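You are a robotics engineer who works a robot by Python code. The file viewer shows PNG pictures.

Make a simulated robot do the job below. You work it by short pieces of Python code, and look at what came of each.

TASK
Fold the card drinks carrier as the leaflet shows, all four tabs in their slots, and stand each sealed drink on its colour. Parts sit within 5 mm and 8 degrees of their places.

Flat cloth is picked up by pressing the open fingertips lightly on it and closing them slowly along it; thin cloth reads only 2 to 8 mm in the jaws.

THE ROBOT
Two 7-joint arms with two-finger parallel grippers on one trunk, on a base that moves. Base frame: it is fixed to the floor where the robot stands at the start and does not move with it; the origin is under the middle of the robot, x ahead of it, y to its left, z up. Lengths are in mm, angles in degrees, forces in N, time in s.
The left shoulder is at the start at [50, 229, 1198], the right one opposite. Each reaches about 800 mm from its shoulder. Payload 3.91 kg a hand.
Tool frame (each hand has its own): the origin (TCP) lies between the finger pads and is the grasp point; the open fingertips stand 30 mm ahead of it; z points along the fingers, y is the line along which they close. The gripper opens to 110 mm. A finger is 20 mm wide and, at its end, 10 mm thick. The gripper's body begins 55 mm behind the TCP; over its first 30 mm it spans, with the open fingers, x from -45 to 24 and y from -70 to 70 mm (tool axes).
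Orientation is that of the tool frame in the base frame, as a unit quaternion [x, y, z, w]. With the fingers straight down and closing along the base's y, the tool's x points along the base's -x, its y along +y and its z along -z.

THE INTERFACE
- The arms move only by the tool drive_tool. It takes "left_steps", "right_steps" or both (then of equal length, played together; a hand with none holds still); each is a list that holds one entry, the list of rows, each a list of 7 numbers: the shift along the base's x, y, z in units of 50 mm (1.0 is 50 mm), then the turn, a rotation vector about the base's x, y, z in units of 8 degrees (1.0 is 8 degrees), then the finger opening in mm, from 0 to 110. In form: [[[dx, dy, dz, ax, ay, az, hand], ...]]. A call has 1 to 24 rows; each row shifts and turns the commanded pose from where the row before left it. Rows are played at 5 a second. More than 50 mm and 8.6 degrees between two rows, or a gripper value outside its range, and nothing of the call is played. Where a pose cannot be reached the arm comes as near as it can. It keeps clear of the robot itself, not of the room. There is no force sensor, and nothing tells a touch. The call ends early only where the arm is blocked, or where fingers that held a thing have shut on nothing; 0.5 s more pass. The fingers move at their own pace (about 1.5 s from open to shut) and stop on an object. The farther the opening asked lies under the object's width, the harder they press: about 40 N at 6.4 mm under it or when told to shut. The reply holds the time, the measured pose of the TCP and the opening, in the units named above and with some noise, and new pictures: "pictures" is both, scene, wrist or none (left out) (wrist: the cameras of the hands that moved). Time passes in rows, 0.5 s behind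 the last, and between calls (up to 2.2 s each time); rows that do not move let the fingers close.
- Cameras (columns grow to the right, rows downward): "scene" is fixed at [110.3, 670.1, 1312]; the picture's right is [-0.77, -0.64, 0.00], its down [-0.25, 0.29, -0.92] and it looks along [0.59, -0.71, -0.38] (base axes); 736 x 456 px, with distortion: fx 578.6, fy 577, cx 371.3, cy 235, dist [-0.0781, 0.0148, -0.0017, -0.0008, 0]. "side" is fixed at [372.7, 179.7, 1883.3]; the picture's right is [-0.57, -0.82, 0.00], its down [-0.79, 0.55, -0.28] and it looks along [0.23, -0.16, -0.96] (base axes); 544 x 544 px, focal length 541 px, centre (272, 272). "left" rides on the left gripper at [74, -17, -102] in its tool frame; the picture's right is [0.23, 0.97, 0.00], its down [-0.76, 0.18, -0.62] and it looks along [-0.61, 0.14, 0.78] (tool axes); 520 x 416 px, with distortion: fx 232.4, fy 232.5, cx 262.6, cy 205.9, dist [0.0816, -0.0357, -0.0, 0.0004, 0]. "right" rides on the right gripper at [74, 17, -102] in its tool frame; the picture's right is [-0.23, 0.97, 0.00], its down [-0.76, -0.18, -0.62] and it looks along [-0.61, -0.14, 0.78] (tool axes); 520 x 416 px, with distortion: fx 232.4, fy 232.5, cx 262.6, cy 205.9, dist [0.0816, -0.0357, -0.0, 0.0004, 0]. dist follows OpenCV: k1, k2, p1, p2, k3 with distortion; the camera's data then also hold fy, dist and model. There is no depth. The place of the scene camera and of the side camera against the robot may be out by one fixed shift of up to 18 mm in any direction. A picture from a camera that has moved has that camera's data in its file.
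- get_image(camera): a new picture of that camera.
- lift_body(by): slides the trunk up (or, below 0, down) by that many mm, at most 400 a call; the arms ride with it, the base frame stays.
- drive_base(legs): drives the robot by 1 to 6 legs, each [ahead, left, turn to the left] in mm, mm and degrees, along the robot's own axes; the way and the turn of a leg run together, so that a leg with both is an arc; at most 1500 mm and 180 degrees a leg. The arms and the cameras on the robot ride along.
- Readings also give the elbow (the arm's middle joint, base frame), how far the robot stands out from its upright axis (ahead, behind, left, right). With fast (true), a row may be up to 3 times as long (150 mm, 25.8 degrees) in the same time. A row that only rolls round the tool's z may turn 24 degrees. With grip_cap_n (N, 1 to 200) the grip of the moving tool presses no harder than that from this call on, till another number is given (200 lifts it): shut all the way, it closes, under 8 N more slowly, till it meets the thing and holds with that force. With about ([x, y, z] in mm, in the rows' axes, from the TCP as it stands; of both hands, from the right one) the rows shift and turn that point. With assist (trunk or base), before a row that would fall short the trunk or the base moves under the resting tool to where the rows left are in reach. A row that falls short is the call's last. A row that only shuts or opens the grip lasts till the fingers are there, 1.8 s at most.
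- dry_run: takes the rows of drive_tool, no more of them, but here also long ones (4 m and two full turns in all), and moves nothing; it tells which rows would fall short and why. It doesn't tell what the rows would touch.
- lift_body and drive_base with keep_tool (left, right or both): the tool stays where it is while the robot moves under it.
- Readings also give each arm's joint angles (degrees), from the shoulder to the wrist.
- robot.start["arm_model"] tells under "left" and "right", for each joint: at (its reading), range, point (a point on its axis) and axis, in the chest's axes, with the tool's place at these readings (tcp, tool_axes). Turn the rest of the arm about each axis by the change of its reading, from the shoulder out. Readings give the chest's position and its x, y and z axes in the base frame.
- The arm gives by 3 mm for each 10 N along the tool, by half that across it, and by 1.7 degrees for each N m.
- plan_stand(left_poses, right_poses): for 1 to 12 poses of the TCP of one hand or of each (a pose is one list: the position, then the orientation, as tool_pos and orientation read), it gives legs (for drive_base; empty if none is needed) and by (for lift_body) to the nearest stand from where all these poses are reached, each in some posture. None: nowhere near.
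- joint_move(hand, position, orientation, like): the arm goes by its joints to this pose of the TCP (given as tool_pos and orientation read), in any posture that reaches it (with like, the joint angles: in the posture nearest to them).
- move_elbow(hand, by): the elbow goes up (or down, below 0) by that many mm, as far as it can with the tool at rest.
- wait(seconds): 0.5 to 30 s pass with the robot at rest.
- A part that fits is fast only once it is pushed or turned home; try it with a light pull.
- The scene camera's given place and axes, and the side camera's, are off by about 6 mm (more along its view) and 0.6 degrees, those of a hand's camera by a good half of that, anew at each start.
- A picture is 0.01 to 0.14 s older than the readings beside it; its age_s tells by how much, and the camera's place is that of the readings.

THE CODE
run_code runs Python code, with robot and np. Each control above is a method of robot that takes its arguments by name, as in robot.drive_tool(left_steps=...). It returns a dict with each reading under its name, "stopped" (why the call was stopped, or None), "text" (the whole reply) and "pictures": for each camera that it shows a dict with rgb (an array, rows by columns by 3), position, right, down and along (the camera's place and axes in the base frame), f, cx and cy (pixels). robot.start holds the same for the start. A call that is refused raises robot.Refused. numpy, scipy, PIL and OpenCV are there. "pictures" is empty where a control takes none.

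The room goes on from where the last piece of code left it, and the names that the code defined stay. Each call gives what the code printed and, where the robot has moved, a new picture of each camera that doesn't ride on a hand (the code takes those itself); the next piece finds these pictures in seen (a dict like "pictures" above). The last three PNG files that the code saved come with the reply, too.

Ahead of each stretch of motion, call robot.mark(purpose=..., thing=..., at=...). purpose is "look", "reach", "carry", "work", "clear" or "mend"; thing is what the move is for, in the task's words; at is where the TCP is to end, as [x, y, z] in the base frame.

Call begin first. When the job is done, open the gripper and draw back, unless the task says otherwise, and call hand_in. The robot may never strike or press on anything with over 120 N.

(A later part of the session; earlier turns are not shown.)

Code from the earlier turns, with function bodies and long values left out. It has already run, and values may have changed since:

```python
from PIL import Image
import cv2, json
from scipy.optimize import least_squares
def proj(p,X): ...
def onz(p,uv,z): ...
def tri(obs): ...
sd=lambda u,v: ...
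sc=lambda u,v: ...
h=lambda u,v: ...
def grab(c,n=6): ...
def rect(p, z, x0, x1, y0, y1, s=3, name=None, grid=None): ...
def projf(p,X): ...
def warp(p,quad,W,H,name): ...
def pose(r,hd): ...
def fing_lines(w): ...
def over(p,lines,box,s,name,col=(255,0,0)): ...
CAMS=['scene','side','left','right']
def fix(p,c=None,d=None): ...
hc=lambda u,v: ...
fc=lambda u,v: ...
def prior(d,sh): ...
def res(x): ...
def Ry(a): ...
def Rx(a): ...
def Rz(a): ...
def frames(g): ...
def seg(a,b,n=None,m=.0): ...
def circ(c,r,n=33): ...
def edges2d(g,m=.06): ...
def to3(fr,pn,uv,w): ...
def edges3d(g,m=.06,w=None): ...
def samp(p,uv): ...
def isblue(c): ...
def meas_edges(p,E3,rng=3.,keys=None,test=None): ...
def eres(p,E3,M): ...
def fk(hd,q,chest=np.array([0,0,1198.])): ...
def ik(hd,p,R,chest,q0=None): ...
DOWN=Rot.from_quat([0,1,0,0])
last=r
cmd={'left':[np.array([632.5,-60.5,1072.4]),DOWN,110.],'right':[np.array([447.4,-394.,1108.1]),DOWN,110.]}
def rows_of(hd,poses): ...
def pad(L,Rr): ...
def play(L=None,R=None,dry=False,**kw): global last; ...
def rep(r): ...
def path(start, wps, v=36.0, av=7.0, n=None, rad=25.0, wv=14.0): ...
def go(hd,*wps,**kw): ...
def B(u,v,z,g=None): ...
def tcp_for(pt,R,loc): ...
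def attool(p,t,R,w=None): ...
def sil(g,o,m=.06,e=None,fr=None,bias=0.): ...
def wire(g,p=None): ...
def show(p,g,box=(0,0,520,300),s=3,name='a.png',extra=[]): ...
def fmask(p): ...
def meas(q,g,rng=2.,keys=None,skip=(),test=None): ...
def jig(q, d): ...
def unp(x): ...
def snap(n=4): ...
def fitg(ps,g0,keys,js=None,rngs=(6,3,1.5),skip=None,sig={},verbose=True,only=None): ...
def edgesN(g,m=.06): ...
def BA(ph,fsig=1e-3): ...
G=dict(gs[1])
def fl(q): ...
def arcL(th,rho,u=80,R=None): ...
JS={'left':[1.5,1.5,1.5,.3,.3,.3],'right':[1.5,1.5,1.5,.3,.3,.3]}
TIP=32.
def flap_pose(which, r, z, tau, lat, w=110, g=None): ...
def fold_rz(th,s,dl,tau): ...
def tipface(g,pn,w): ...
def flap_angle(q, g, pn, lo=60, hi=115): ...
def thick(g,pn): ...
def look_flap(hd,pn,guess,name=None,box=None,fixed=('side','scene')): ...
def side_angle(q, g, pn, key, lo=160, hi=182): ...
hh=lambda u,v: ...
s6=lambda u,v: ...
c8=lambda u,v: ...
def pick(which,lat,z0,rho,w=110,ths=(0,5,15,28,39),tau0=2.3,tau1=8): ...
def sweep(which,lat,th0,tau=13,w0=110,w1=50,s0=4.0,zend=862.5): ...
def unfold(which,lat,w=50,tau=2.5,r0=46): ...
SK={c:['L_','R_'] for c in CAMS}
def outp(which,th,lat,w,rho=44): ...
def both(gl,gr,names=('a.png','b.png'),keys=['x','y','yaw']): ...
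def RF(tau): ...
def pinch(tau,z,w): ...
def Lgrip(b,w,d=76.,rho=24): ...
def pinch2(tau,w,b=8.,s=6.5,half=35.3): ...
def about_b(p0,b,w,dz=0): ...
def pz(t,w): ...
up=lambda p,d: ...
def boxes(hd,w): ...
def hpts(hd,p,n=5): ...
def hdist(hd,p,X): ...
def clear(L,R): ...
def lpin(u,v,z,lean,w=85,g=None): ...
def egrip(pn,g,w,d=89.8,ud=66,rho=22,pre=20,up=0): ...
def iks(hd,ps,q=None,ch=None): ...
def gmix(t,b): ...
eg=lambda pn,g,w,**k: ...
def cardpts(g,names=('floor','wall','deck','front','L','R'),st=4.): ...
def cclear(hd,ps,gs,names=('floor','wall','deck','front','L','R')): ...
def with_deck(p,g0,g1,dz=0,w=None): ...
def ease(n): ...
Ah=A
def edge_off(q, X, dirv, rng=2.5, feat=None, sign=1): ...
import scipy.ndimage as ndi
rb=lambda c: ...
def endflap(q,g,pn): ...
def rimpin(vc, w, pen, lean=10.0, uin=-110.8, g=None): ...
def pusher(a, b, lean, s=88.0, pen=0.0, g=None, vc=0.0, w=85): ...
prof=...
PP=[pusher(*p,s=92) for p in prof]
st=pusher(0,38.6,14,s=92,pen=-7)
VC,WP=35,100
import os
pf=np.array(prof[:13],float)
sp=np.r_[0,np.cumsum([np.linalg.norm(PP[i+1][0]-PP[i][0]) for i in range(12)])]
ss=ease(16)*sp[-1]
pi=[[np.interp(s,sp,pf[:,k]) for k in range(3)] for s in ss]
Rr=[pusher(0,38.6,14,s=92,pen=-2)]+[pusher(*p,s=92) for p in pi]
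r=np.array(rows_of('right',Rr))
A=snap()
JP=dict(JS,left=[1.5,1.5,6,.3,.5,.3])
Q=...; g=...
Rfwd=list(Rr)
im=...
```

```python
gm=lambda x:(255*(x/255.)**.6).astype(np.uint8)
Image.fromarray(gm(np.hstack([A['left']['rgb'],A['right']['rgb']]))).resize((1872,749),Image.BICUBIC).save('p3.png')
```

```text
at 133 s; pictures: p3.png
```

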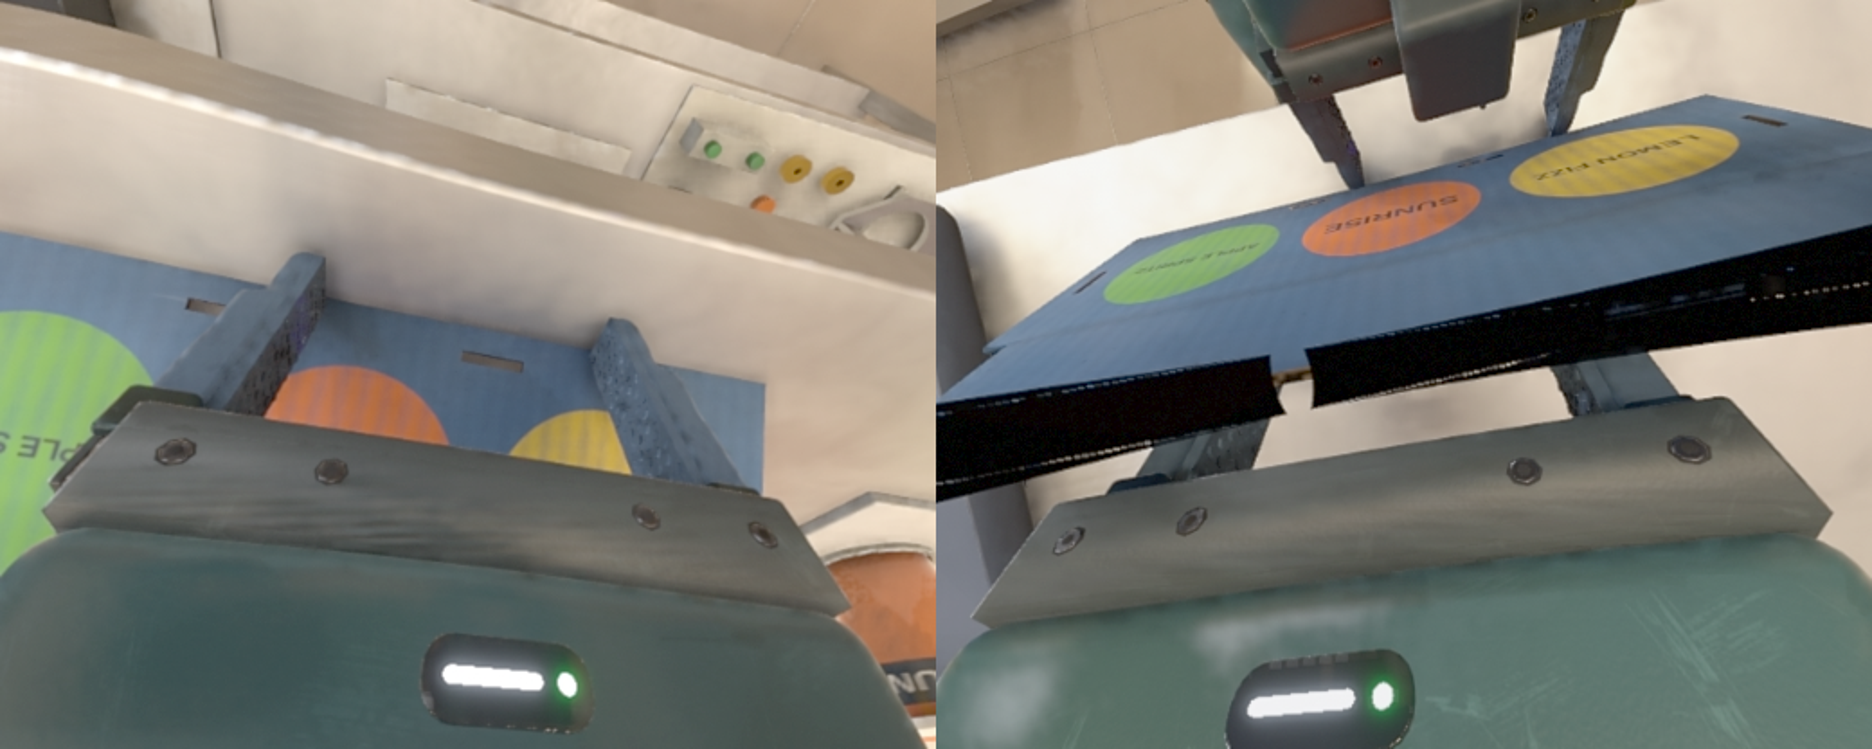

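```python
sc=fix(A['scene']); sd=fix(A['side'])
def tipg(xe,y,yaw,th,a,b,c,g=None):
    g=dict(g or G); t=np.radians(th); o=np.array([xe,y,858+1.5*np.cos(t)])+Rz(yaw).apply([g['FD']*np.cos(t),0,g['FD']*np.sin(t)])
    g.update(x=o[0],y=o[1],z=o[2]+1.5,yaw=yaw,ry=-th,a=a,b=b,c=c); return g
S=lambda u,v:(420+u/4.5,90+v/4.5); T=lambda u,v:(320+(u-900)/4.5,70+v/4.5)
obs=[(sc,'floor',(-118.1,162.1),S(353,1002)),(sc,'floor',(0,162.1),S(224,710)),(sc,'deck',(0,150),S(180,560)),(sc,'front',(0,147),S(205,287)),(sc,'front',(53.4,147),S(333,322)),(sc,'floor',(-118.1,-162.1),S(709,735)),
(sd,'front',(0,147),T(1017,637)),(sd,'front',(0,-147),T(1680,217)),(sd,'front',(53.4,-147),T(1770,322)),(sd,'floor',(-118.1,-162.1),T(1617,648)),(sd,'deck',(0,150),T(977,738))]
def f(x):
    fr=frames(tipg(*x)); return np.concatenate([projf(q,to3(fr,pn,uv,0))[0]-px for q,pn,uv,px in obs])
s=least_squares(f,[480,-255,0,55,5,40,89]); print(s.x,s.fun.round(1)); gt=tipg(*s.x)
JT={'left':[6,3,6,.5,1,.5],'right':[4,4,8,.5,.5,.5]}
Al=attool(A['left'],*pose(last,'left'),100); Ar=attool(A['right'],*pose(last,'right'),85)
gt,Q=fitg([A['side'],A['scene'],Al,Ar],gt,['x','y','z','yaw','ry','rx','a','b','c','dL','dR'],js=JS,skip={'right':['front','deck','hole','L_','R_']})
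fr=frames(gt)
for n,pn,uv in(('edge','floor',(-118.1,0)),('a','floor',(0,0)),('b','deck',(0,0)),('c','front',(0,0)),('tip','front',(53.4,0))): print(n,to3(fr,pn,uv,0)[0])
def sideview(items,name,box=(380,800,840,1200),s=3):
    im=np.full((int((box[3]-box[2])*s),int((box[1]-box[0])*s),3),255,np.uint8); P=lambda X:np.round(np.c_[(X[:,0]-box[0])*s,(box[3]-X[:,2])*s]).astype(np.int32)
    cv2.polylines(im,[P(np.array([[424,0,858],[900,0,858.]]))],False,(120,120,120),2)
    for it in items:
        if isinstance(it,dict):
            fr=frames(it); X=np.concatenate([to3(fr,'floor',[[-it['FD'],0],[0,0]],0),to3(fr,'deck',[[0,0]],0),to3(fr,'front',[[0,0],[56,0]],0)]); cv2.polylines(im,[P(X)],False,(30,60,200),max(1,int(3*s)))
        else:
            hd,p=it
            for b in boxes(hd,p[2]):
                X=p[0]+p[1].apply(np.stack(np.meshgrid(*b),-1).reshape(-1,3)); cv2.polylines(im,[cv2.convexHull(P(X))],True,(200,0,0) if hd=='left' else (0,140,0),1)
    if name: Image.fromarray(im).save(name)
    return im
im=sideview([gt,('left',(*pose(last,'left'),100)),('right',(*pose(last,'right'),85))],None,s=2.5)
Image.fromarray(np.hstack([im,show(Q[1],gt,(420,90,620,330),3.75,None)])).save('p2.png')
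```

```text
[ 479.8  -254.82   -0.62   57.     -2.2    36.11   93.35] [ 0.3  1.  -0.1 -0.6 -0.5  1.1  0.4 -1.6  1.6 -1.   0.4  0.5  1.  -1.5 -1.3 -0.5 -1.1  1.6 -0.   0.1 -0.4 -0.6]
{'x': (544.96, 0.51), 'y': (-255.95, 0.71), 'z': (958.84, 0.57), 'yaw': (-0.77, 0.17), 'ry': (-56.96, 0.25), 'rx': (0.15, 0.18), 'a': (-1.47, 2.94), 'b': (36.14, 4.06), 'c': (94.55, 3.49), 'dL': (90.6, 20.0), 'dR': (96.59, 22.84)}
 jig left [ 0.45 -0.65  0.31 -0.2  -0.    0.07]
 jig right [ 0.58 -0.84  1.65 -0.06 -0.06  0.04]
 n,rms [('side', 20, 0.41), ('scene', 34, 0.41), ('left', 17, 0.07), ('right', 100, 0.12)]
edge [ 480.58 -255.09  858.34]
a [ 544.96 -255.95  957.34]
b [ 575.32 -256.36 1001.49]
c [ 572.31 -256.47 1107.25]
tip [ 519.23 -255.86 1101.5 ]
at 133 s; pictures: p2.png
```

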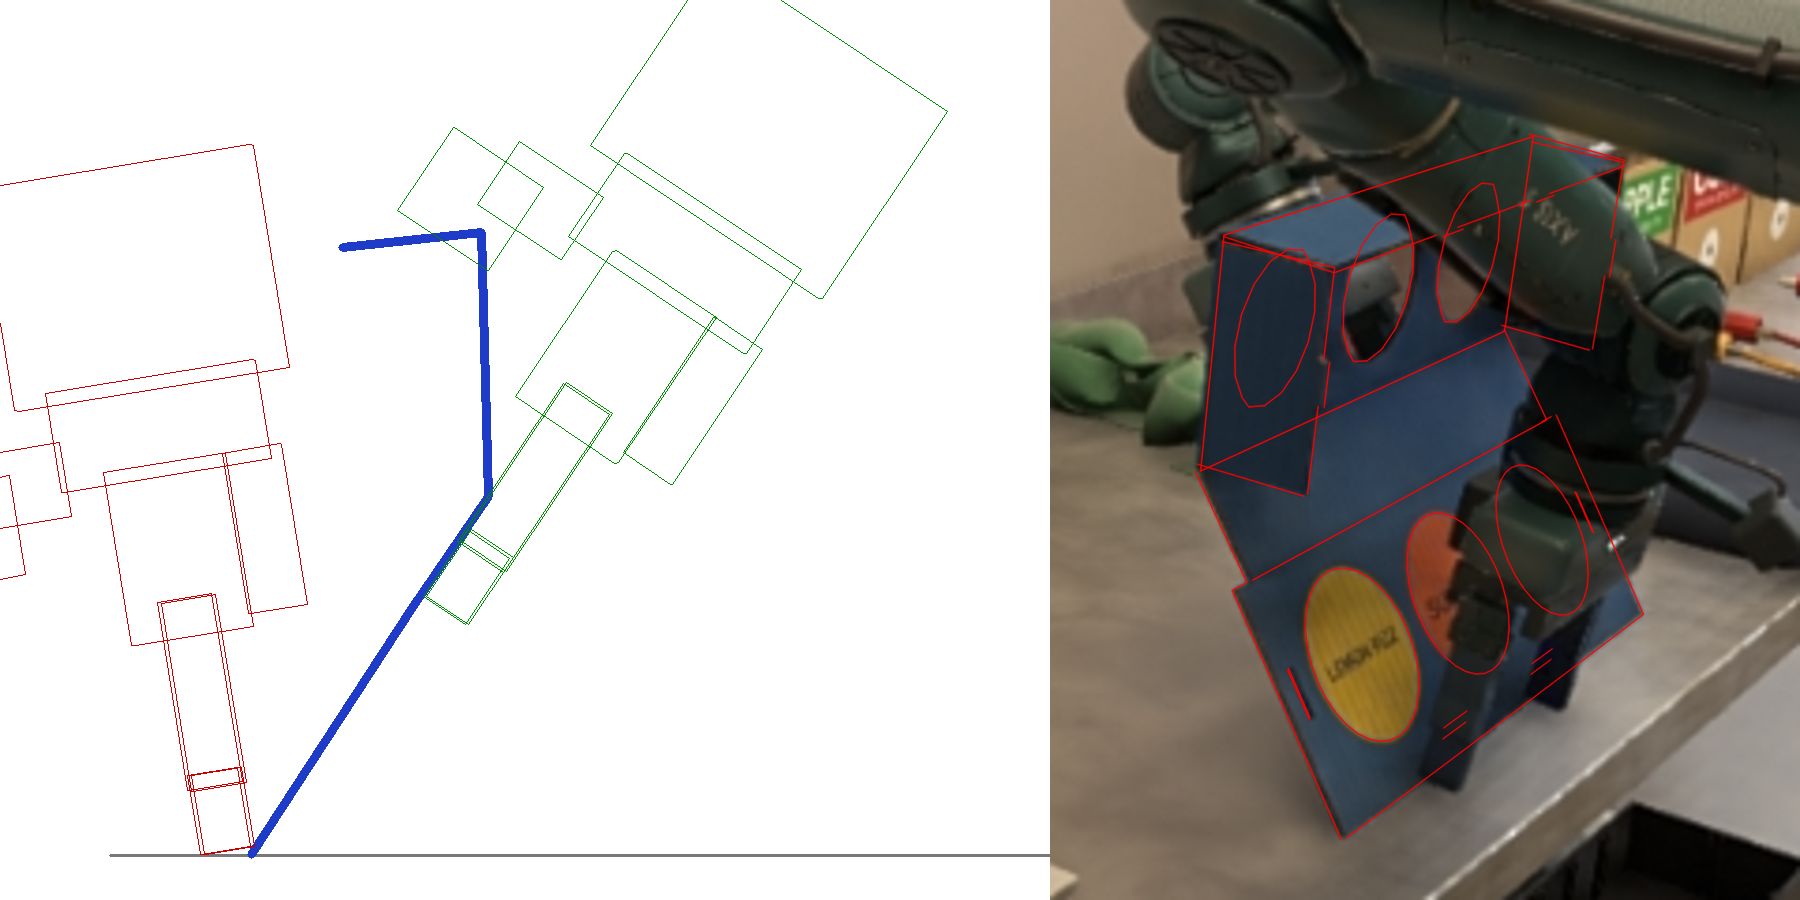

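```python
def bdist(hd,p,X,idx):
    B_=boxes(hd,p[2])[idx]; x=p[1].inv().apply(X-p[0]); d=np.maximum(B_[:,None,:,0]-x[None],x[None]-B_[:,None,:,1])
    return (np.linalg.norm(np.maximum(d,0),axis=2)+np.minimum(d.max(2),0)).min()
ths=np.arange(70,-.1,-.5); XS=[cardpts(tipg(480.6,-255.5,-.5,t,0,38,91),('floor','wall','deck','front'),3.) for t in ths]; XS=[X[abs(X[:,1]+255)<62] for X in XS]
def rest(p):
    for t,X in zip(ths,XS):
        if bdist('right',p,X,[0,6,7,8,9])<1.5: break
    return t,round(bdist('right',p,X,[4,5]))
print('forward was',[rest(p) for p in Rfwd])
def tipat(x,z,lean,w=85):
    R=Rz(-.4)*Ry(-lean)*DOWN; return (tcp_for([x,-256,z],R,[10,0,TIP]),R,w)
print(cmd['right'][0]+cmd['right'][1].apply([10,0,TIP]), st[0]+st[1].apply([10,0,TIP]))
wp=[tipat(564,978,-34),tipat(620,972,-28),tipat(672,955,-12),tipat(716,930,6),tipat(750,908,16)]
Rr=path(cmd['right'],wp,n=19,rad=15)
print([rest(p) for p in Rr]); play(None,Rr,dry=True); iks('right',Rr[::3]);
```

```text
forward was [(np.float64(17.0), -1), (np.float64(20.0), -3), (np.float64(23.0), -5), (np.float64(27.0), -8), (np.float64(30.0), -9), (np.float64(33.0), -11), (np.float64(36.0), -9), (np.float64(38.5), -4), (np.float64(41.0), 1), (np.float64(43.5), 6), (np.float64(45.5), 11), (np.float64(47.0), 12), (np.float64(49.5), 8), (np.float64(53.5), -2), (np.float64(55.0), -8), (np.float64(55.5), -13), (np.float64(56.0), -15)]
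[ 547.43 -255.22  954.39] [ 747.23 -256.3   912.29]
[(np.float64(56.0), -9), (np.float64(55.5), 4), (np.float64(52.0), 12), (np.float64(46.5), 17), (np.float64(40.5), 29), (np.float64(35.0), 36), (np.float64(33.0), 36), (np.float64(31.5), 35), (np.float64(26.5), 38), (np.float64(25.0), 36), (np.float64(23.0), 33), (np.float64(22.0), 28), (np.float64(20.0), 26), (np.float64(23.5), 8), (np.float64(22.5), 1), (np.float64(20.0), -2), (np.float64(17.5), -2), (np.float64(15.5), 1), (np.float64(0.0), 54)]
DRY every row is in reach
right [ 578. -256.  981.] [  92.    5. -106.   59.  -53.   98. -128.] 0.0 elbow [ 490. -477. 1201.]
right [ 619. -256.  997.] [  93.   -0. -107.   45.  -54.  103. -135.] 0.0 elbow [ 490. -449. 1205.]
right [ 659. -256.  992.] [  93.   -4. -109.   36.  -59.   99. -141.] 0.0 elbow [ 487. -427. 1205.]
right [ 688. -256.  984.] [  94.   -3. -110.   39.  -64.   90. -140.] 0.0 elbow [ 488. -433. 1211.]
right [ 709. -256.  972.] [  96.   -1. -112.   47.  -69.   79. -136.] 0.0 elbow [ 489. -448. 1217.]
right [ 731. -256.  956.] [  96.    1. -115.   52.  -76.   68. -130.] 0.0 elbow [ 489. -456. 1218.]
right [ 751. -256.  942.] [  95.    0. -118.   52.  -82.   61. -127.] 0.0 elbow [ 490. -453. 1212.]
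at 133 s; pictures: scene, side
```

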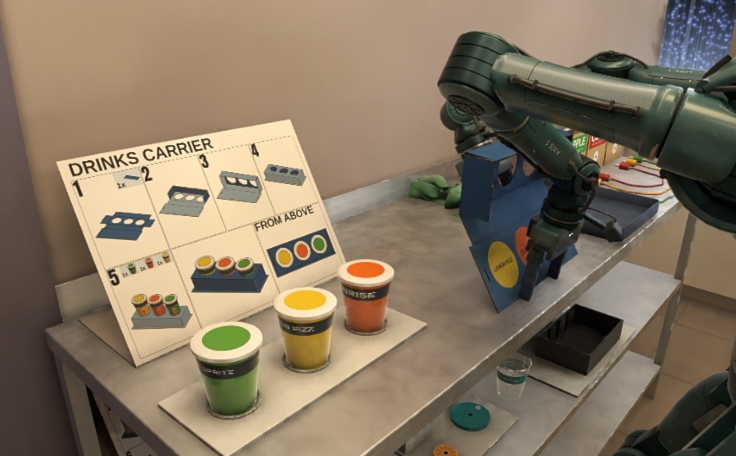

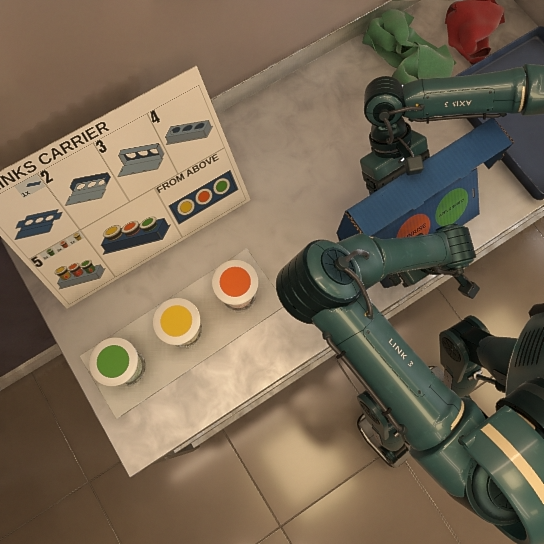

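```python
def pusher(a,b,lean,s=88.,pen=0.,g=None,vc=0.,w=85):
    g=dict(g or G,a=a,b=b); fr=frames(g); R=Rz(g['yaw'])*Ry(-lean)*DOWN; rel=a+b-g['ry']-lean; n=fr['deck'][1].apply([0,0,1]); C=g['D']+1.
    if rel<90: p=tcp_for(to3(fr,'deck',[C,vc],-1.5)[0],R,[10,0,TIP-(C-s)]); n=R.apply([1,0,0])
    elif rel<180: p=tcp_for(to3(fr,'deck',[s,vc],-1.5)[0],R,[10,0,TIP])
    else: p=tcp_for(to3(fr,'deck',[s-20,vc],-1.5)[0],R,[-10,0,TIP])
    return (p+n*pen,R,w)
tg=lambda t:tipg(480.6,-255.3,-.5,t,0,38,91)
wp=[tipat(564,979,-34),tipat(582,1004,-33)]+[pusher(0,38,l,s=s_,g=tg(t)) for t,s_,l in((48,50,-29),(40,78,-23),(30,84,-15),(20,84,-7),(10,84,0),(0,84,6))]+[pusher(0,38,8,s=84,g=tg(0),pen=-7)]
Rr=path(cmd['right'],wp,n=21,rad=15)
print([(float(a),b) for a,b in map(rest,Rr)]); r=play(None,Rr,dry=True); iks('right',Rr[::4]); clear(None,Rr)
if 'every row' in r['text']:
    robot.mark(purpose='mend',thing='drinks carrier',at=Rr[-1][0].tolist())
    play(None,Rr)
    A=snap()
    g,Q=fitg([A['side'],A['scene'],attool(A['left'],*pose(last,'left'),100),A['right']],dict(G,a=0,b=38),['x','y','yaw','b','c'],js=JS)
    Image.fromarray(np.vstack([np.hstack([show(Q[2],g,(0,0,520,300),1.5,None),show(Q[3],g,(0,0,520,300),1.5,None)]),np.hstack([show(Q[1],g,(370,170,630,320),3,None),show(Q[0],g,(260,110,520,260),3,None)])])).save('p2.png')
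```

```text
[(56.0, -10), (56.0, 3), (55.5, 19), (55.5, 34), (52.5, 47), (49.5, 63), (46.5, 79), (42.5, 94), (38.5, 101), (34.0, 100), (30.5, 95), (27.0, 88), (23.0, 82), (19.5, 76), (16.0, 70), (12.0, 66), (9.0, 59), (6.0, 53), (2.5, 50), (0.0, 54), (0.0, 52)]
DRY every row is in reach
right [ 577. -256.  981.] [  92.    5. -106.   59.  -53.   98. -128.] 0.0 elbow [ 490. -478. 1201.]
right [ 611. -256. 1033.] [  96.    1. -105.   48.  -52.  106. -132.] 0.0 elbow [ 489. -456. 1223.]
right [ 655. -257. 1067.] [ 101.   -3. -106.   39.  -56.  105. -138.] 0.0 elbow [ 484. -436. 1246.]
right [ 701. -257. 1027.] [  98.   -5. -109.   35.  -63.   93. -142.] 0.0 elbow [ 485. -426. 1231.]
right [ 734. -258.  971.] [  94.   -5. -113.   36.  -69.   79. -141.] 0.0 elbow [ 487. -427. 1207.]
right [ 753. -258.  936.] [  91.   -5. -115.   37.  -74.   70. -139.] 0.0 elbow [ 487. -427. 1191.]
hands [42, 51, 62, 74, 85, 95, 104, 114, 118, 119, 121, 123, 125, 126, 127, 127, 127, 128, 127, 128, 130]
lowest [936, 936, 936, 936, 936, 936, 936, 936, 936, 936, 936, 936, 936, 936, 936, 936, 936, 936, 936, 936, 936]
left cmd [ 473.74 -219.86  886.66] err [-0.34  0.26  4.84] fk err [1.05 0.09 8.74] rot [ 0.04  0.36 -0.18] w 100.2 q [ 101.7   10.3 -124.1  116.7 -104.8   59.2  -70.4]
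right cmd [ 752.94 -257.68  935.55] err [-3.14  1.38  2.75] fk err [-1.67  0.66  5.1 ] rot [-0.07 -0.02 -0.08] w 85.0 q [  91.2   -4.4 -115.2   38.2  -74.6   69.7 -138.1]
t 138.4 chest [129.3, -240.8, 1194.0] [-414.0, 89.0]
left cam rep - cmd [-0.27 -0.58  4.84]
right cam rep - cmd [-1.92  0.21  3.74]
{'x': (604.33, 0.11), 'y': (-255.43, 0.12), 'yaw': (-0.43, 0.06), 'b': (39.28, 0.28), 'c': (89.0, 20.0)}
 jig left [-0.38  0.1  -0.18 -0.19 -0.2   0.14]
 jig right [-2.11  1.71  1.41 -0.12  0.34 -0.06]
 n,rms [('side', 89, 0.13), ('scene', 149, 0.18), ('left', 45, 0.12), ('right', 37, 0.25)]
at 138 s; pictures: scene, side, p2.png
```

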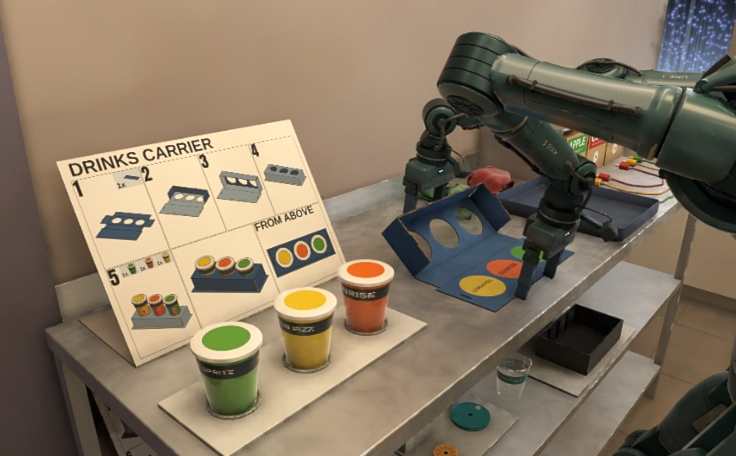

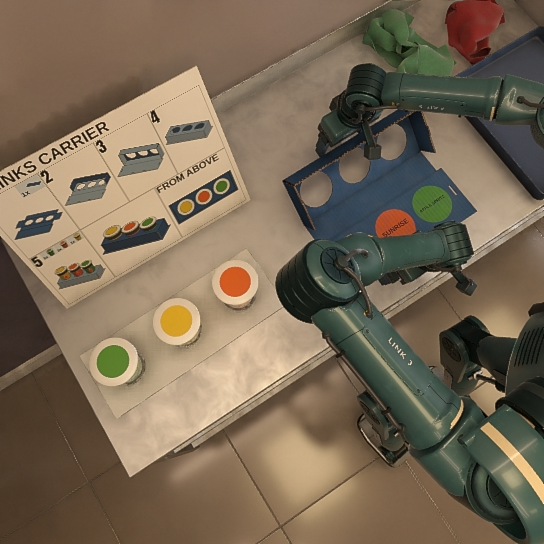

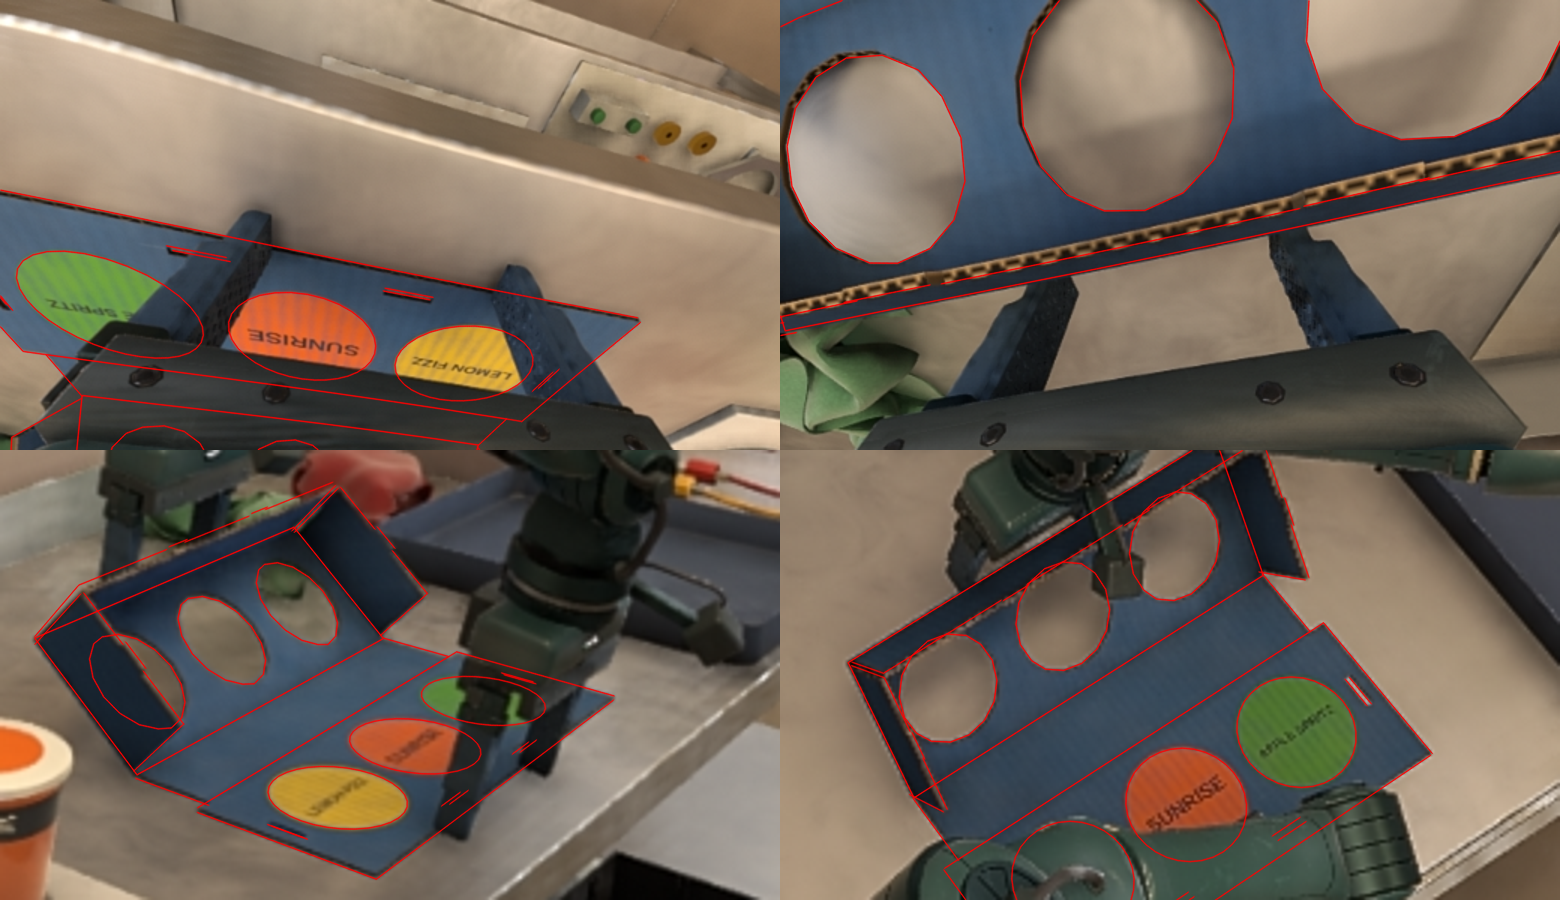

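```python
A=snap(10)
g,Q=fitg([A['side'],A['scene'],attool(A['left'],*pose(last,'left'),100),A['right']],g,['x','y','yaw','b'],js=JS)
c_=flap_angle(Q[3],g,'front',80,110); print(c_); g['c']=c_[0]
Image.fromarray(np.hstack([over(Q[3],thick(g,'front'),(200,140,500,240),3,None)[:300],over(Q[0],thick(g,'front')+thick(g,'L'),(275,165,325,225),5,None),over(Q[0],thick(g,'front')+thick(g,'R'),(395,100,445,160),5,None)])).save('p2.png')
```

```text
left cam rep - cmd [-0.27 -0.58  4.84]
right cam rep - cmd [-1.92  0.21  3.74]
{'x': (604.33, 0.11), 'y': (-255.44, 0.12), 'yaw': (-0.43, 0.05), 'b': (39.27, 0.24)}
 jig left [-0.41  0.07 -0.2  -0.17 -0.23  0.15]
 jig right [-2.19  1.75  1.53 -0.17  0.15 -0.07]
 n,rms [('side', 90, 0.13), ('scene', 151, 0.21), ('left', 46, 0.14), ('right', 41, 0.46)]
(91.98962075000671, 0.22935481369495392)
at 138 s; pictures: p2.png
```

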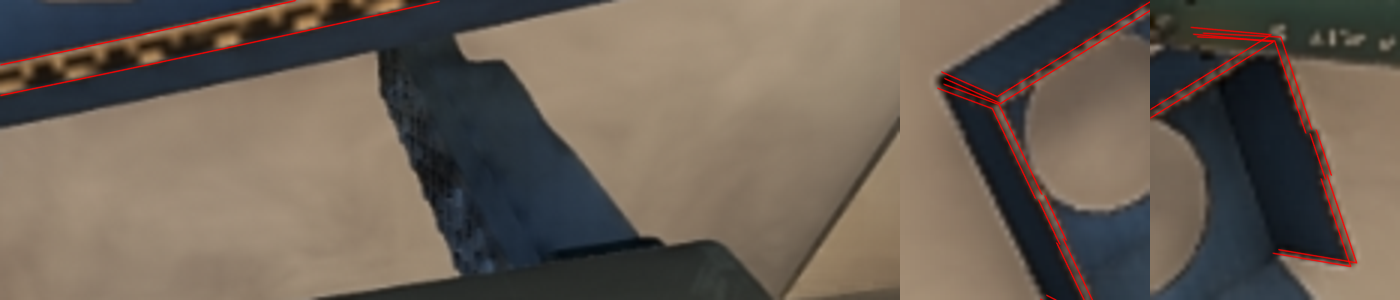

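```python
G.update(x=604.33-.8,y=-255.44,yaw=-.43,a=0.,b=39.3,c=92.,FD=117.33,H=54.38,du=52.98,su=105.4)
for lean in(30,35,40,45):
    for vc in(35,0):
        p=lpin(-97,vc,855,lean,100); print(lean,vc,end=' '); play([rimpin(VC,WP,-20),p],None,dry=True)
def nud(cang,lean=36,vc=106,w=110,ov=9,g=None):
    g=dict(g or G,c=cang); fr=frames(g); R=Rz(g['yaw'])*Ry(-lean)*DOWN
    return (tcp_for(to3(fr,'front',[g['F']+g['tb'],vc],1.5)[0],R,[-10,0,TIP-ov]),R,w)
l0=tuple(cmd['left']); n0=nud(92); n1=(n0[0]+n0[1].apply([4,0,0]),n0[1],110); n2=(n0[0]+n0[1].apply([30,0,0]),n0[1],110)
Ll=path(l0,[(l0[0]+[-4,0,22],),(np.array([545,n0[0][1],945]),Rz(G['yaw'])*Ry(-25)*DOWN,110),n2,n1],n=14,rad=25)
clear(Ll+[nud(88)],None); cclear('left',Ll,G,('front','L','deck')); play(Ll,None,dry=True)
sideview([G,('left',n0),('right',tuple(cmd['right']))],'p2.png',box=(420,840,840,1200),s=2.5);
```

```text
30 35 DRY every row is in reach
30 0 DRY every row is in reach
35 35 DRY every row is in reach
35 0 DRY every row is in reach
40 35 DRY every row is in reach
40 0 DRY every row is in reach
45 35 DRY every row is in reach
45 0 DRY every row is in reach
hands [131, 131, 119, 106, 95, 87, 77, 63, 49, 30, 13, -3, -3, -3, -3]
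lowest [945, 959, 965, 970, 975, 980, 981, 980, 978, 976, 975, 977, 985, 986, 986]
left to card [149, 145, 125, 104, 85, 69, 52, 36, 24, 15, 10, 10, 10, 4]
DRY every row is in reach
at 138 s; pictures: scene, side, p2.png
```

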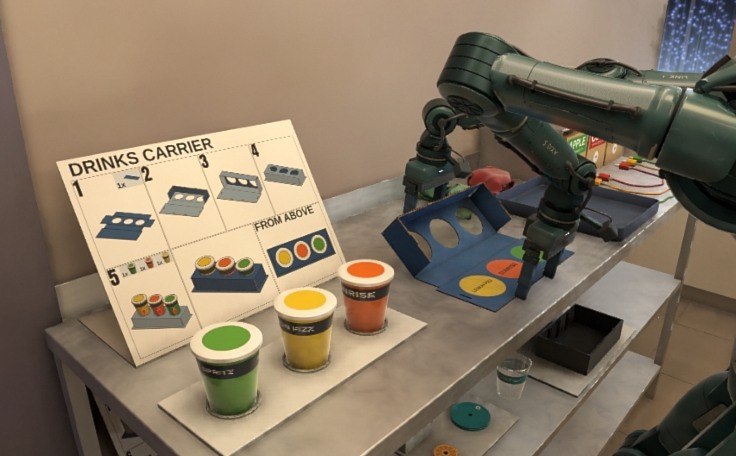

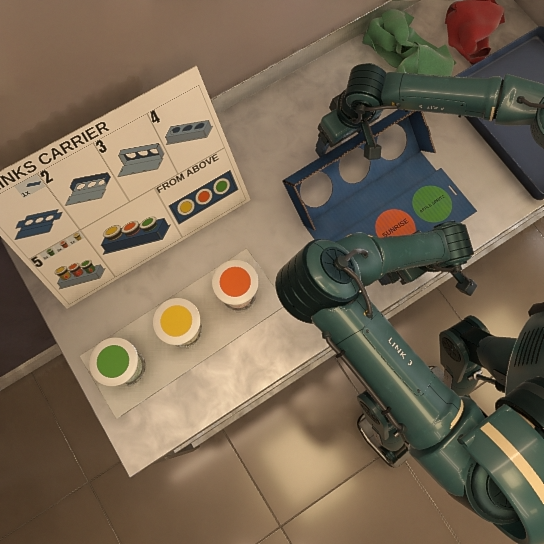

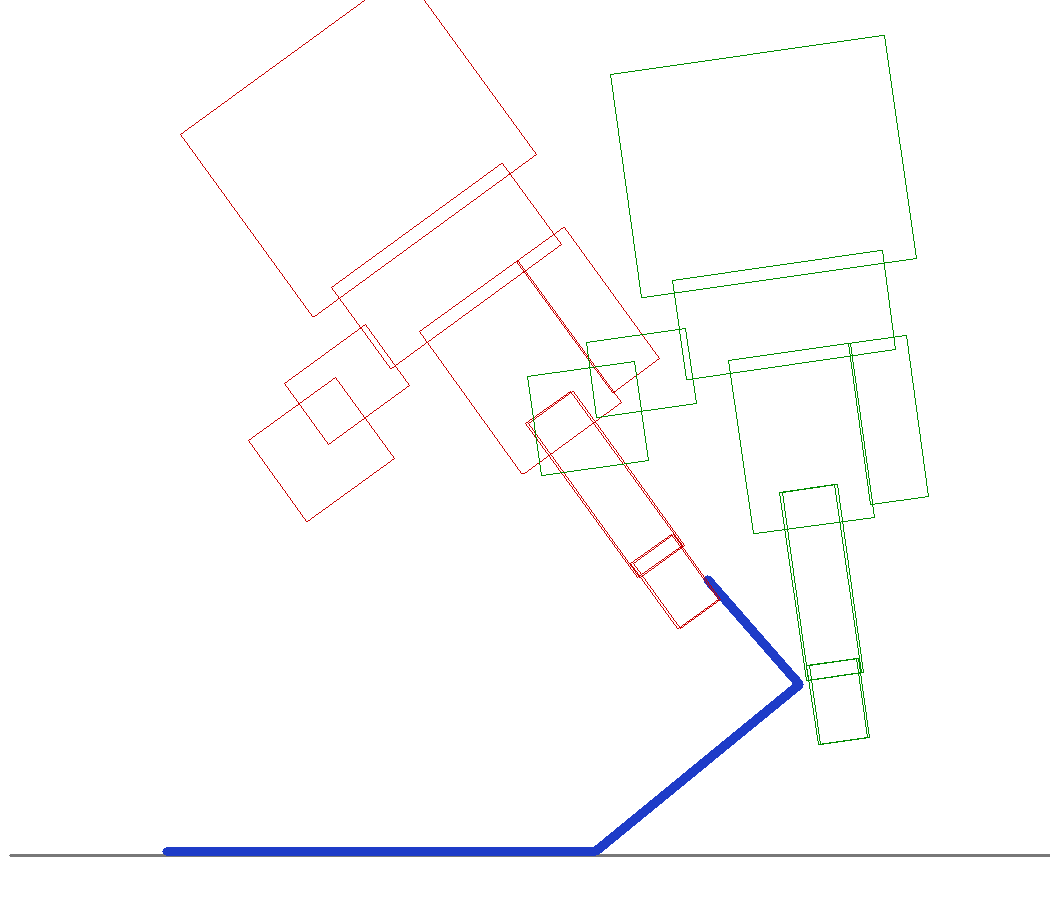

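```python
def nud(cang,lean=36,vc=126,w=110,ov=9,g=None):
    g=dict(g or G,c=cang); fr=frames(g); R=Rz(g['yaw'])*Ry(-lean)*DOWN
    return (tcp_for(to3(fr,'front',[g['F'],vc],1.5)[0],R,[-10,0,TIP-ov]),R,w)
Gn=dict(G); n0=nud(92); n1=(n0[0]+n0[1].apply([1.5,0,0]),n0[1],110); n2=(n0[0]+n0[1].apply([30,0,0]),n0[1],110)
Ll=path(l0,[(l0[0]+[-6,0,22],),(np.array([560,n0[0][1],948]),Rz(G['yaw'])*Ry(-25)*DOWN,110),n2,n1],n=14,rad=25)+[nud(89.3)]
clear(Ll,None); cclear('left',Ll,G,('front','L','deck')); r=play(Ll,None,dry=True)
X=cardpts(G,('L','deck'))
if 'every row' in r['text'] and min(hdist('left',p,X).min() for p in Ll)>8 and min(hdist('left',p,hpts('right',cmd['right'])).min() for p in Ll)>10:
    robot.mark(purpose='mend',thing='long flap of the drinks carrier',at=Ll[-1][0].tolist())
    play(Ll,None)
    A0=A; A=snap(6)
    g,Q=fitg([A['side'],A['scene'],A['left'],A['right']],dict(G,c=90),['x','y','yaw','b'],js=JS,skip={k:['L_','R_','front'] for k in CAMS})
    c_=flap_angle(Q[3],g,'front',80,110); print(c_,flap_angle(Q[2],g,'front',80,110)); g['c']=c_[0]
    print('L',flap_angle(Q[2],g,'L',80,100)); endflap(Q[2],g,'L')
    Image.fromarray(np.hstack([show(Q[2],g,(0,0,520,300),1.7,None,thick(g,'front')),show(Q[3],g,(0,0,520,300),1.7,None,thick(g,'front'))])).save('p2.png')
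```

```text
hands [132, 133, 119, 105, 94, 87, 83, 73, 56, 38, 22, 16, 16, 16, 16]
lowest [945, 959, 965, 970, 975, 980, 984, 983, 980, 977, 974, 975, 984, 986, 986]
left to card [149, 147, 125, 104, 85, 68, 56, 46, 37, 32, 30, 24, 8, 1, -3]
DRY every row is in reach
left cmd [ 684.62 -130.05  980.05] err [-0.92 -0.35  1.35] fk err [ 0.27 -0.61  4.14] rot [-0.15  0.14 -0.22] w 109.9 q [ 107.6   26.5 -123.7  101.9 -119.6   54.7  -90.5]
right cmd [ 752.94 -257.68  935.55] err [-2.74  1.58  2.25] fk err [-1.59  1.25  5.3 ] rot [-0.07 -0.02 -0.08] w 85.0 q [  91.2   -4.5 -115.2   38.1  -74.6   69.7 -138.1]
t 142.3 chest [129.1, -240.1, 1195.6] [-414.0, 89.0]
left cam rep - cmd [ 2.12 -0.65  1.33]
right cam rep - cmd [-1.52  0.41  3.24]
{'x': (604.86, 0.08), 'y': (-255.41, 0.11), 'yaw': (-0.76, 0.05), 'b': (38.62, 0.26)}
 jig left [-0.06  0.09 -0.26 -0.07  0.3   0.09]
 jig right [-1.67  2.09  1.04 -0.11  0.3   0.05]
 n,rms [('side', 116, 0.13), ('scene', 202, 0.21), ('left', 53, 0.65), ('right', 44, 0.17)]
(90.20121402295699, 0.13787584006786346) (90.77388827376166, 0.3362465798854828)
L (91.28704349968858, 0.3019985258579254)
numpy/_core/fromnumeric.py:3860: RuntimeWarning: Mean of empty slice.
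  return _methods._mean(a, axis=axis, dtype=dtype,
numpy/_core/_methods.py:144: RuntimeWarning: invalid value encountered in scalar divide
  ret = ret.dtype.type(ret / rcount)
L outward offsets: inner 1.69/-1.10 outer -1.01 wall edge nan cam [ 23.1 109.  185.5]
at 142 s; pictures: scene, side, p2.png
```

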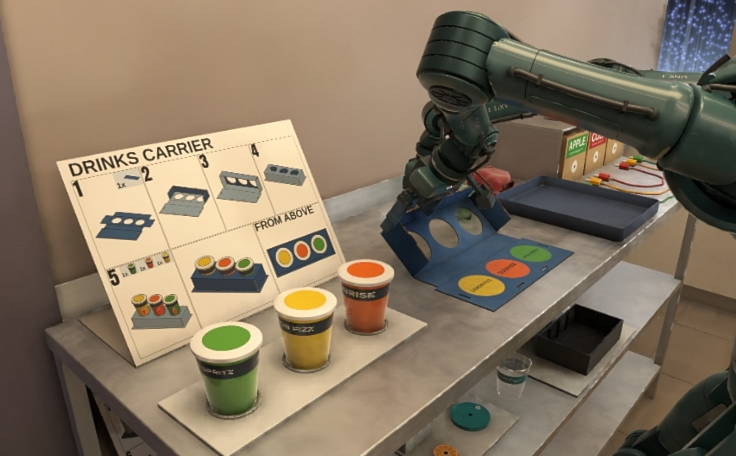

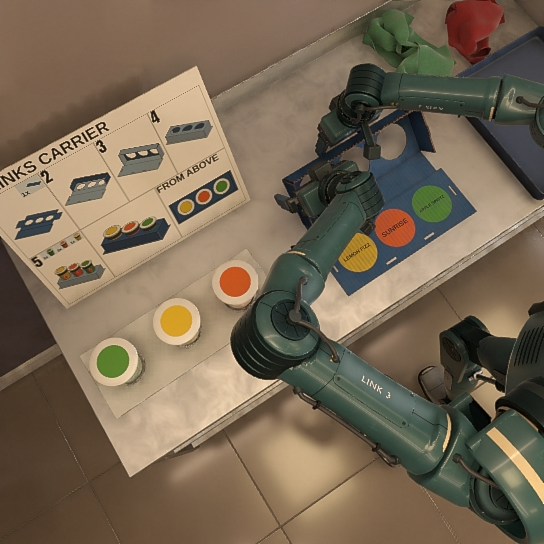

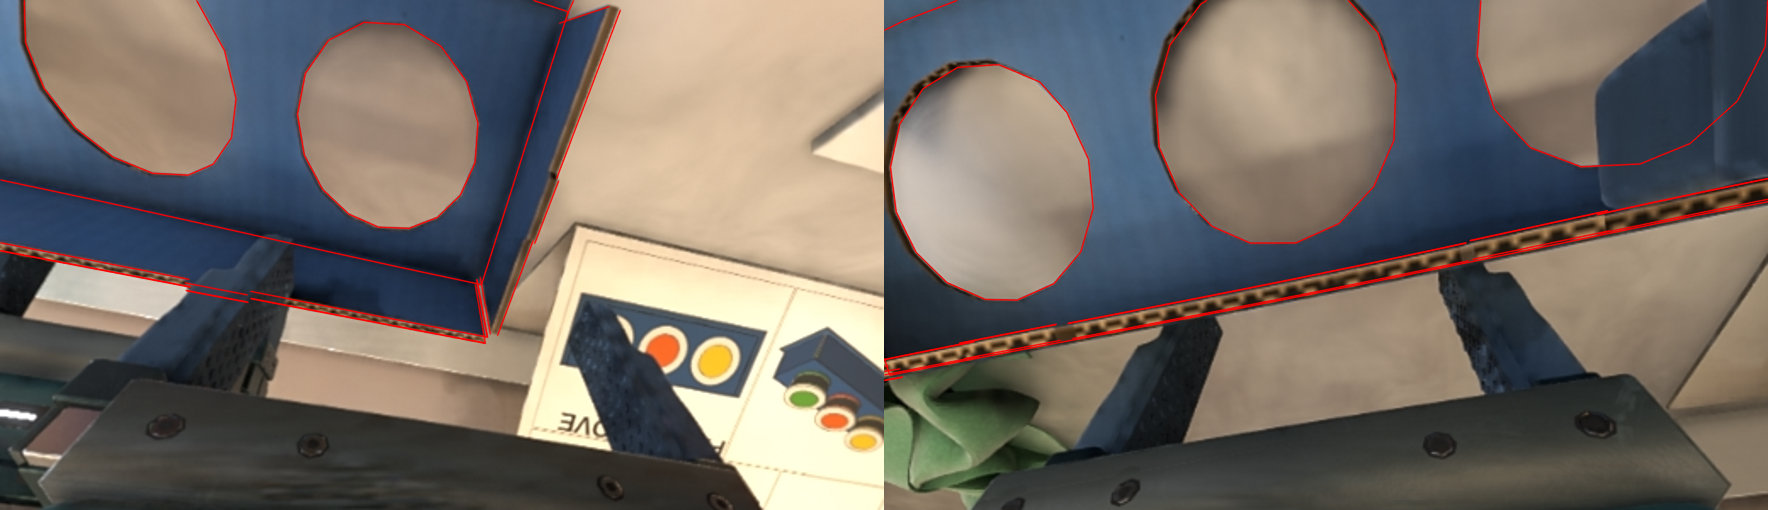

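```python
An=A=snap(10)
def lum_edges(q,X,N,rng=2.5,feat=lambda c:c[:,0],minc=12):
    # subpixel edge points near the 3-D points X; N: 3-D direction toward the brighter side
    mk=fmask(q); uv=projf(q,X); tg=np.gradient(uv,axis=0) if N.ndim==1 else None
    out=[]
    for i in range(len(X)):
        n=projf(q,X[i]+.3*(N if N.ndim==1 else N[i]))[0]-uv[i]
        if tg is not None: t=tg[i]/np.linalg.norm(tg[i]); n=n-t*(n@t)
        n/=np.linalg.norm(n); ts=np.arange(-rng,rng+.01,.1); P=uv[i]+ts[:,None]*n
        if P.min()<4 or P[:,0].max()>515 or P[:,1].max()>410 or mk[P[:,1].astype(int),P[:,0].astype(int)].any(): continue
        f=feat(samp(q,P)); d=np.gradient(ndi.gaussian_filter1d(f,3,mode='nearest')); j=d.argmax()
        if d[j]*10<minc or j<4 or j>len(ts)-5: continue
        wj=np.maximum(d-d[j]*.5,0)*(abs(ts-ts[j])<1.6); out.append((i,uv[i]+n*(ts*wj).sum()/wj.sum(),n))
    return out
def deckfeat(g,cam,names):
    fr=frames(g); E={}; e=edgesN(g); S_=sil(g,cam); ev=fr['deck'][1]
    for i in(-1,0,1): E[f'hole{i}']=(S_[f'hole{i}'],ev.apply(np.c_[e[f'hole{i}'][2],np.zeros(32)]),0)
    for pn,s in(('L',1),('R',-1)):
        for k,us in(('1',np.linspace(8,39,12)),('2',np.linspace(67,98,12))):
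            E[pn+'out'+k]=(to3(fr,pn,np.c_[us,np.full(12,s*g['E'])],-1.5),ev.apply([0,s,0]),2); E[pn+'in'+k]=(to3(fr,pn,np.c_[us,np.full(12,s*g['E'])],1.5),ev.apply([0,s,0]),0)
        E['wall'+pn]=(S_['wall_'+pn],ev.apply([0,s,0]),0)
    return {k:v for k,v in E.items() if any(k.startswith(n) for n in names)}
def fitviews(views,keys,g0,rngs=(3,2.2)):
    # views: (picture, g of that moment, feature names); each view has a free pose
    x=np.r_[[g0[k] for k in keys],np.zeros(6*len(views))]; nk=len(keys)
    def un(x): return [(jig(q,x[nk+6*i:nk+6*i+6]),dict(g,**dict(zip(keys,x[:nk]))),nm) for i,(q,g,nm) in enumerate(views)]
    for rg in rngs:
        M=[{k:lum_edges(q,v[0],v[1],rg,lambda c,j=v[2]:c[:,j]) for k,v in deckfeat(g,q['position'],nm).items()} for q,g,nm in un(x)]
        def f(x,det=False):
            r=[(x[:nk]-[g0[k] for k in keys])/5,x[nk:]/np.tile([2,2,2,.5,.5,.5],len(views))]; D_=[]
            for (q,g,nm),m in zip(un(x),M):
                F_=deckfeat(g,q['position'],nm)
                for k,o in m.items():
                    if o:
                        uv=projf(q,F_[k][0][[a[0] for a in o]]); rr=((np.array([a[1] for a in o])-uv)*np.array([a[2] for a in o])).sum(1); r.append(rr/.15); D_.append((q['cam'],k,len(o),round(float(np.median(rr)),2),round(float(rr.std()),2)))
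            return D_ if det else np.concatenate(r)
        s=least_squares(f,x,loss='cauchy',max_nfev=20,x_scale='jac'); x=s.x
    sg=np.sqrt(np.diag(np.linalg.pinv(s.jac.T@s.jac))); print({k:(round(x[i],2),round(sg[i],2)) for i,k in enumerate(keys)},x[nk:].round(2)); print(f(x,True)); return un(x)
g,Q=fitg([A['side'],A['scene'],A['left'],A['right']],g,['x','y','yaw','b'],js=JS,skip={k:['L_','R_','front'] for k in CAMS}); gn=dict(g); Qn=Q
gh,Qh=fitg([Ah['side'],Ah['scene'],Ah['left'],Ah['right']],dict(G,x=598.3,y=-255.8,yaw=-.24,b=42,c=89),['x','y','yaw','b'],js=JS,skip=SK)
V=fitviews([(Qn[2],gn,['hole','Lout','Lin','wallL'])],['dL'],G)
fitviews([(Qh[2],gh,['hole','Lout','Lin','wallL'])],['dL'],G)
fitviews([(Qh[3],gh,['hole','Rout','Rin','wallR'])],['dR'],G)
fitviews([(Qn[2],gn,['hole','Lout','Lin','wallL']),(Qh[2],gh,['hole','Lout','Lin','wallL'])],['dL','E','W'],G)
q,gg,_=V[0]; print(flap_angle(q,gg,'front',80,100))
Image.fromarray(gm(np.hstack([over(q,[],(240,120,340,220),9,None),over(q,thick(gg,'L')+thick(gg,'front'),(240,120,340,220),9,None)]))).save('p2.png')
```

```text
left cam rep - cmd [ 2.12 -0.65  1.33]
right cam rep - cmd [-1.52  0.41  3.24]
{'x': (604.86, 0.08), 'y': (-255.41, 0.11), 'yaw': (-0.76, 0.05), 'b': (38.6, 0.26)}
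 jig left [-0.01  0.09 -0.3  -0.08  0.31  0.08]
 jig right [-1.65  2.09  1.01 -0.13  0.32  0.04]
 n,rms [('side', 117, 0.13), ('scene', 203, 0.21), ('left', 54, 0.65), ('right', 42, 0.17)]
{'x': (598.3, 0.08), 'y': (-255.71, 0.11), 'yaw': (-0.2, 0.05), 'b': (41.63, 0.29)}
 jig left [-0.86  0.16  4.88  0.32  0.32  0.49]
 jig right [-3.37  0.51  2.87 -0.76  0.15 -0.71]
 n,rms [('side', 150, 0.13), ('scene', 202, 0.22), ('left', 55, 0.24), ('right', 46, 0.43)]
{'dL': (np.float64(90.98), np.float64(0.07))} [ 0.58  0.2  -0.23 -0.1   0.19 -0.18]
[('left', 'hole0', 22, -0.08, 0.21), ('left', 'hole1', 32, -0.03, 0.15), ('left', 'Lout1', 12, 0.01, 0.07), ('left', 'Lin1', 12, -0.02, 0.09), ('left', 'Lout2', 11, 0.08, 0.12), ('left', 'Lin2', 12, -0.06, 0.05)]
{'dL': (np.float64(90.58), np.float64(0.1))} [ 1.45  0.33 -0.97 -0.42  0.33 -0.43]
[('left', 'hole0', 20, -0.1, 0.18), ('left', 'hole1', 30, -0.04, 0.08), ('left', 'Lout1', 9, 0.02, 0.07), ('left', 'Lin1', 9, -0.05, 0.08), ('left', 'wallL', 8, -0.06, 0.13)]
{'dR': (np.float64(90.3), np.float64(0.13))} [ 1.67 -0.52 -1.38  0.64  0.44  0.62]
[('right', 'hole-1', 27, -0.06, 0.15), ('right', 'hole0', 19, -0.06, 0.2), ('right', 'Rout1', 9, -0.03, 0.11), ('right', 'Rin1', 9, 0.01, 0.13), ('right', 'wallR', 8, -0.02, 0.17)]
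{'dL': (np.float64(90.46), np.float64(0.15)), 'E': (np.float64(52.74), np.float64(0.66)), 'W': (np.float64(149.88), np.float64(0.11))} [ 0.7   0.22 -0.16 -0.11  0.3  -0.16  1.12  0.15 -1.08 -0.35  0.1  -0.3 ]
[('left', 'hole0', 22, -0.08, 0.17), ('left', 'hole1', 32, -0.03, 0.14), ('left', 'Lout1', 12, 0.01, 0.08), ('left', 'Lin1', 12, 0.0, 0.09), ('left', 'Lout2', 11, 0.07, 0.12), ('left', 'Lin2', 12, -0.08, 0.05), ('left', 'hole0', 20, -0.12, 0.17), ('left', 'hole1', 29, -0.07, 0.1), ('left', 'Lout1', 9, 0.06, 0.09), ('left', 'Lin1', 9, -0.02, 0.09), ('left', 'wallL', 8, -0.01, 0.09)]
(90.84311463471724, 0.3323703706264496)
at 142 s; pictures: p2.png
```

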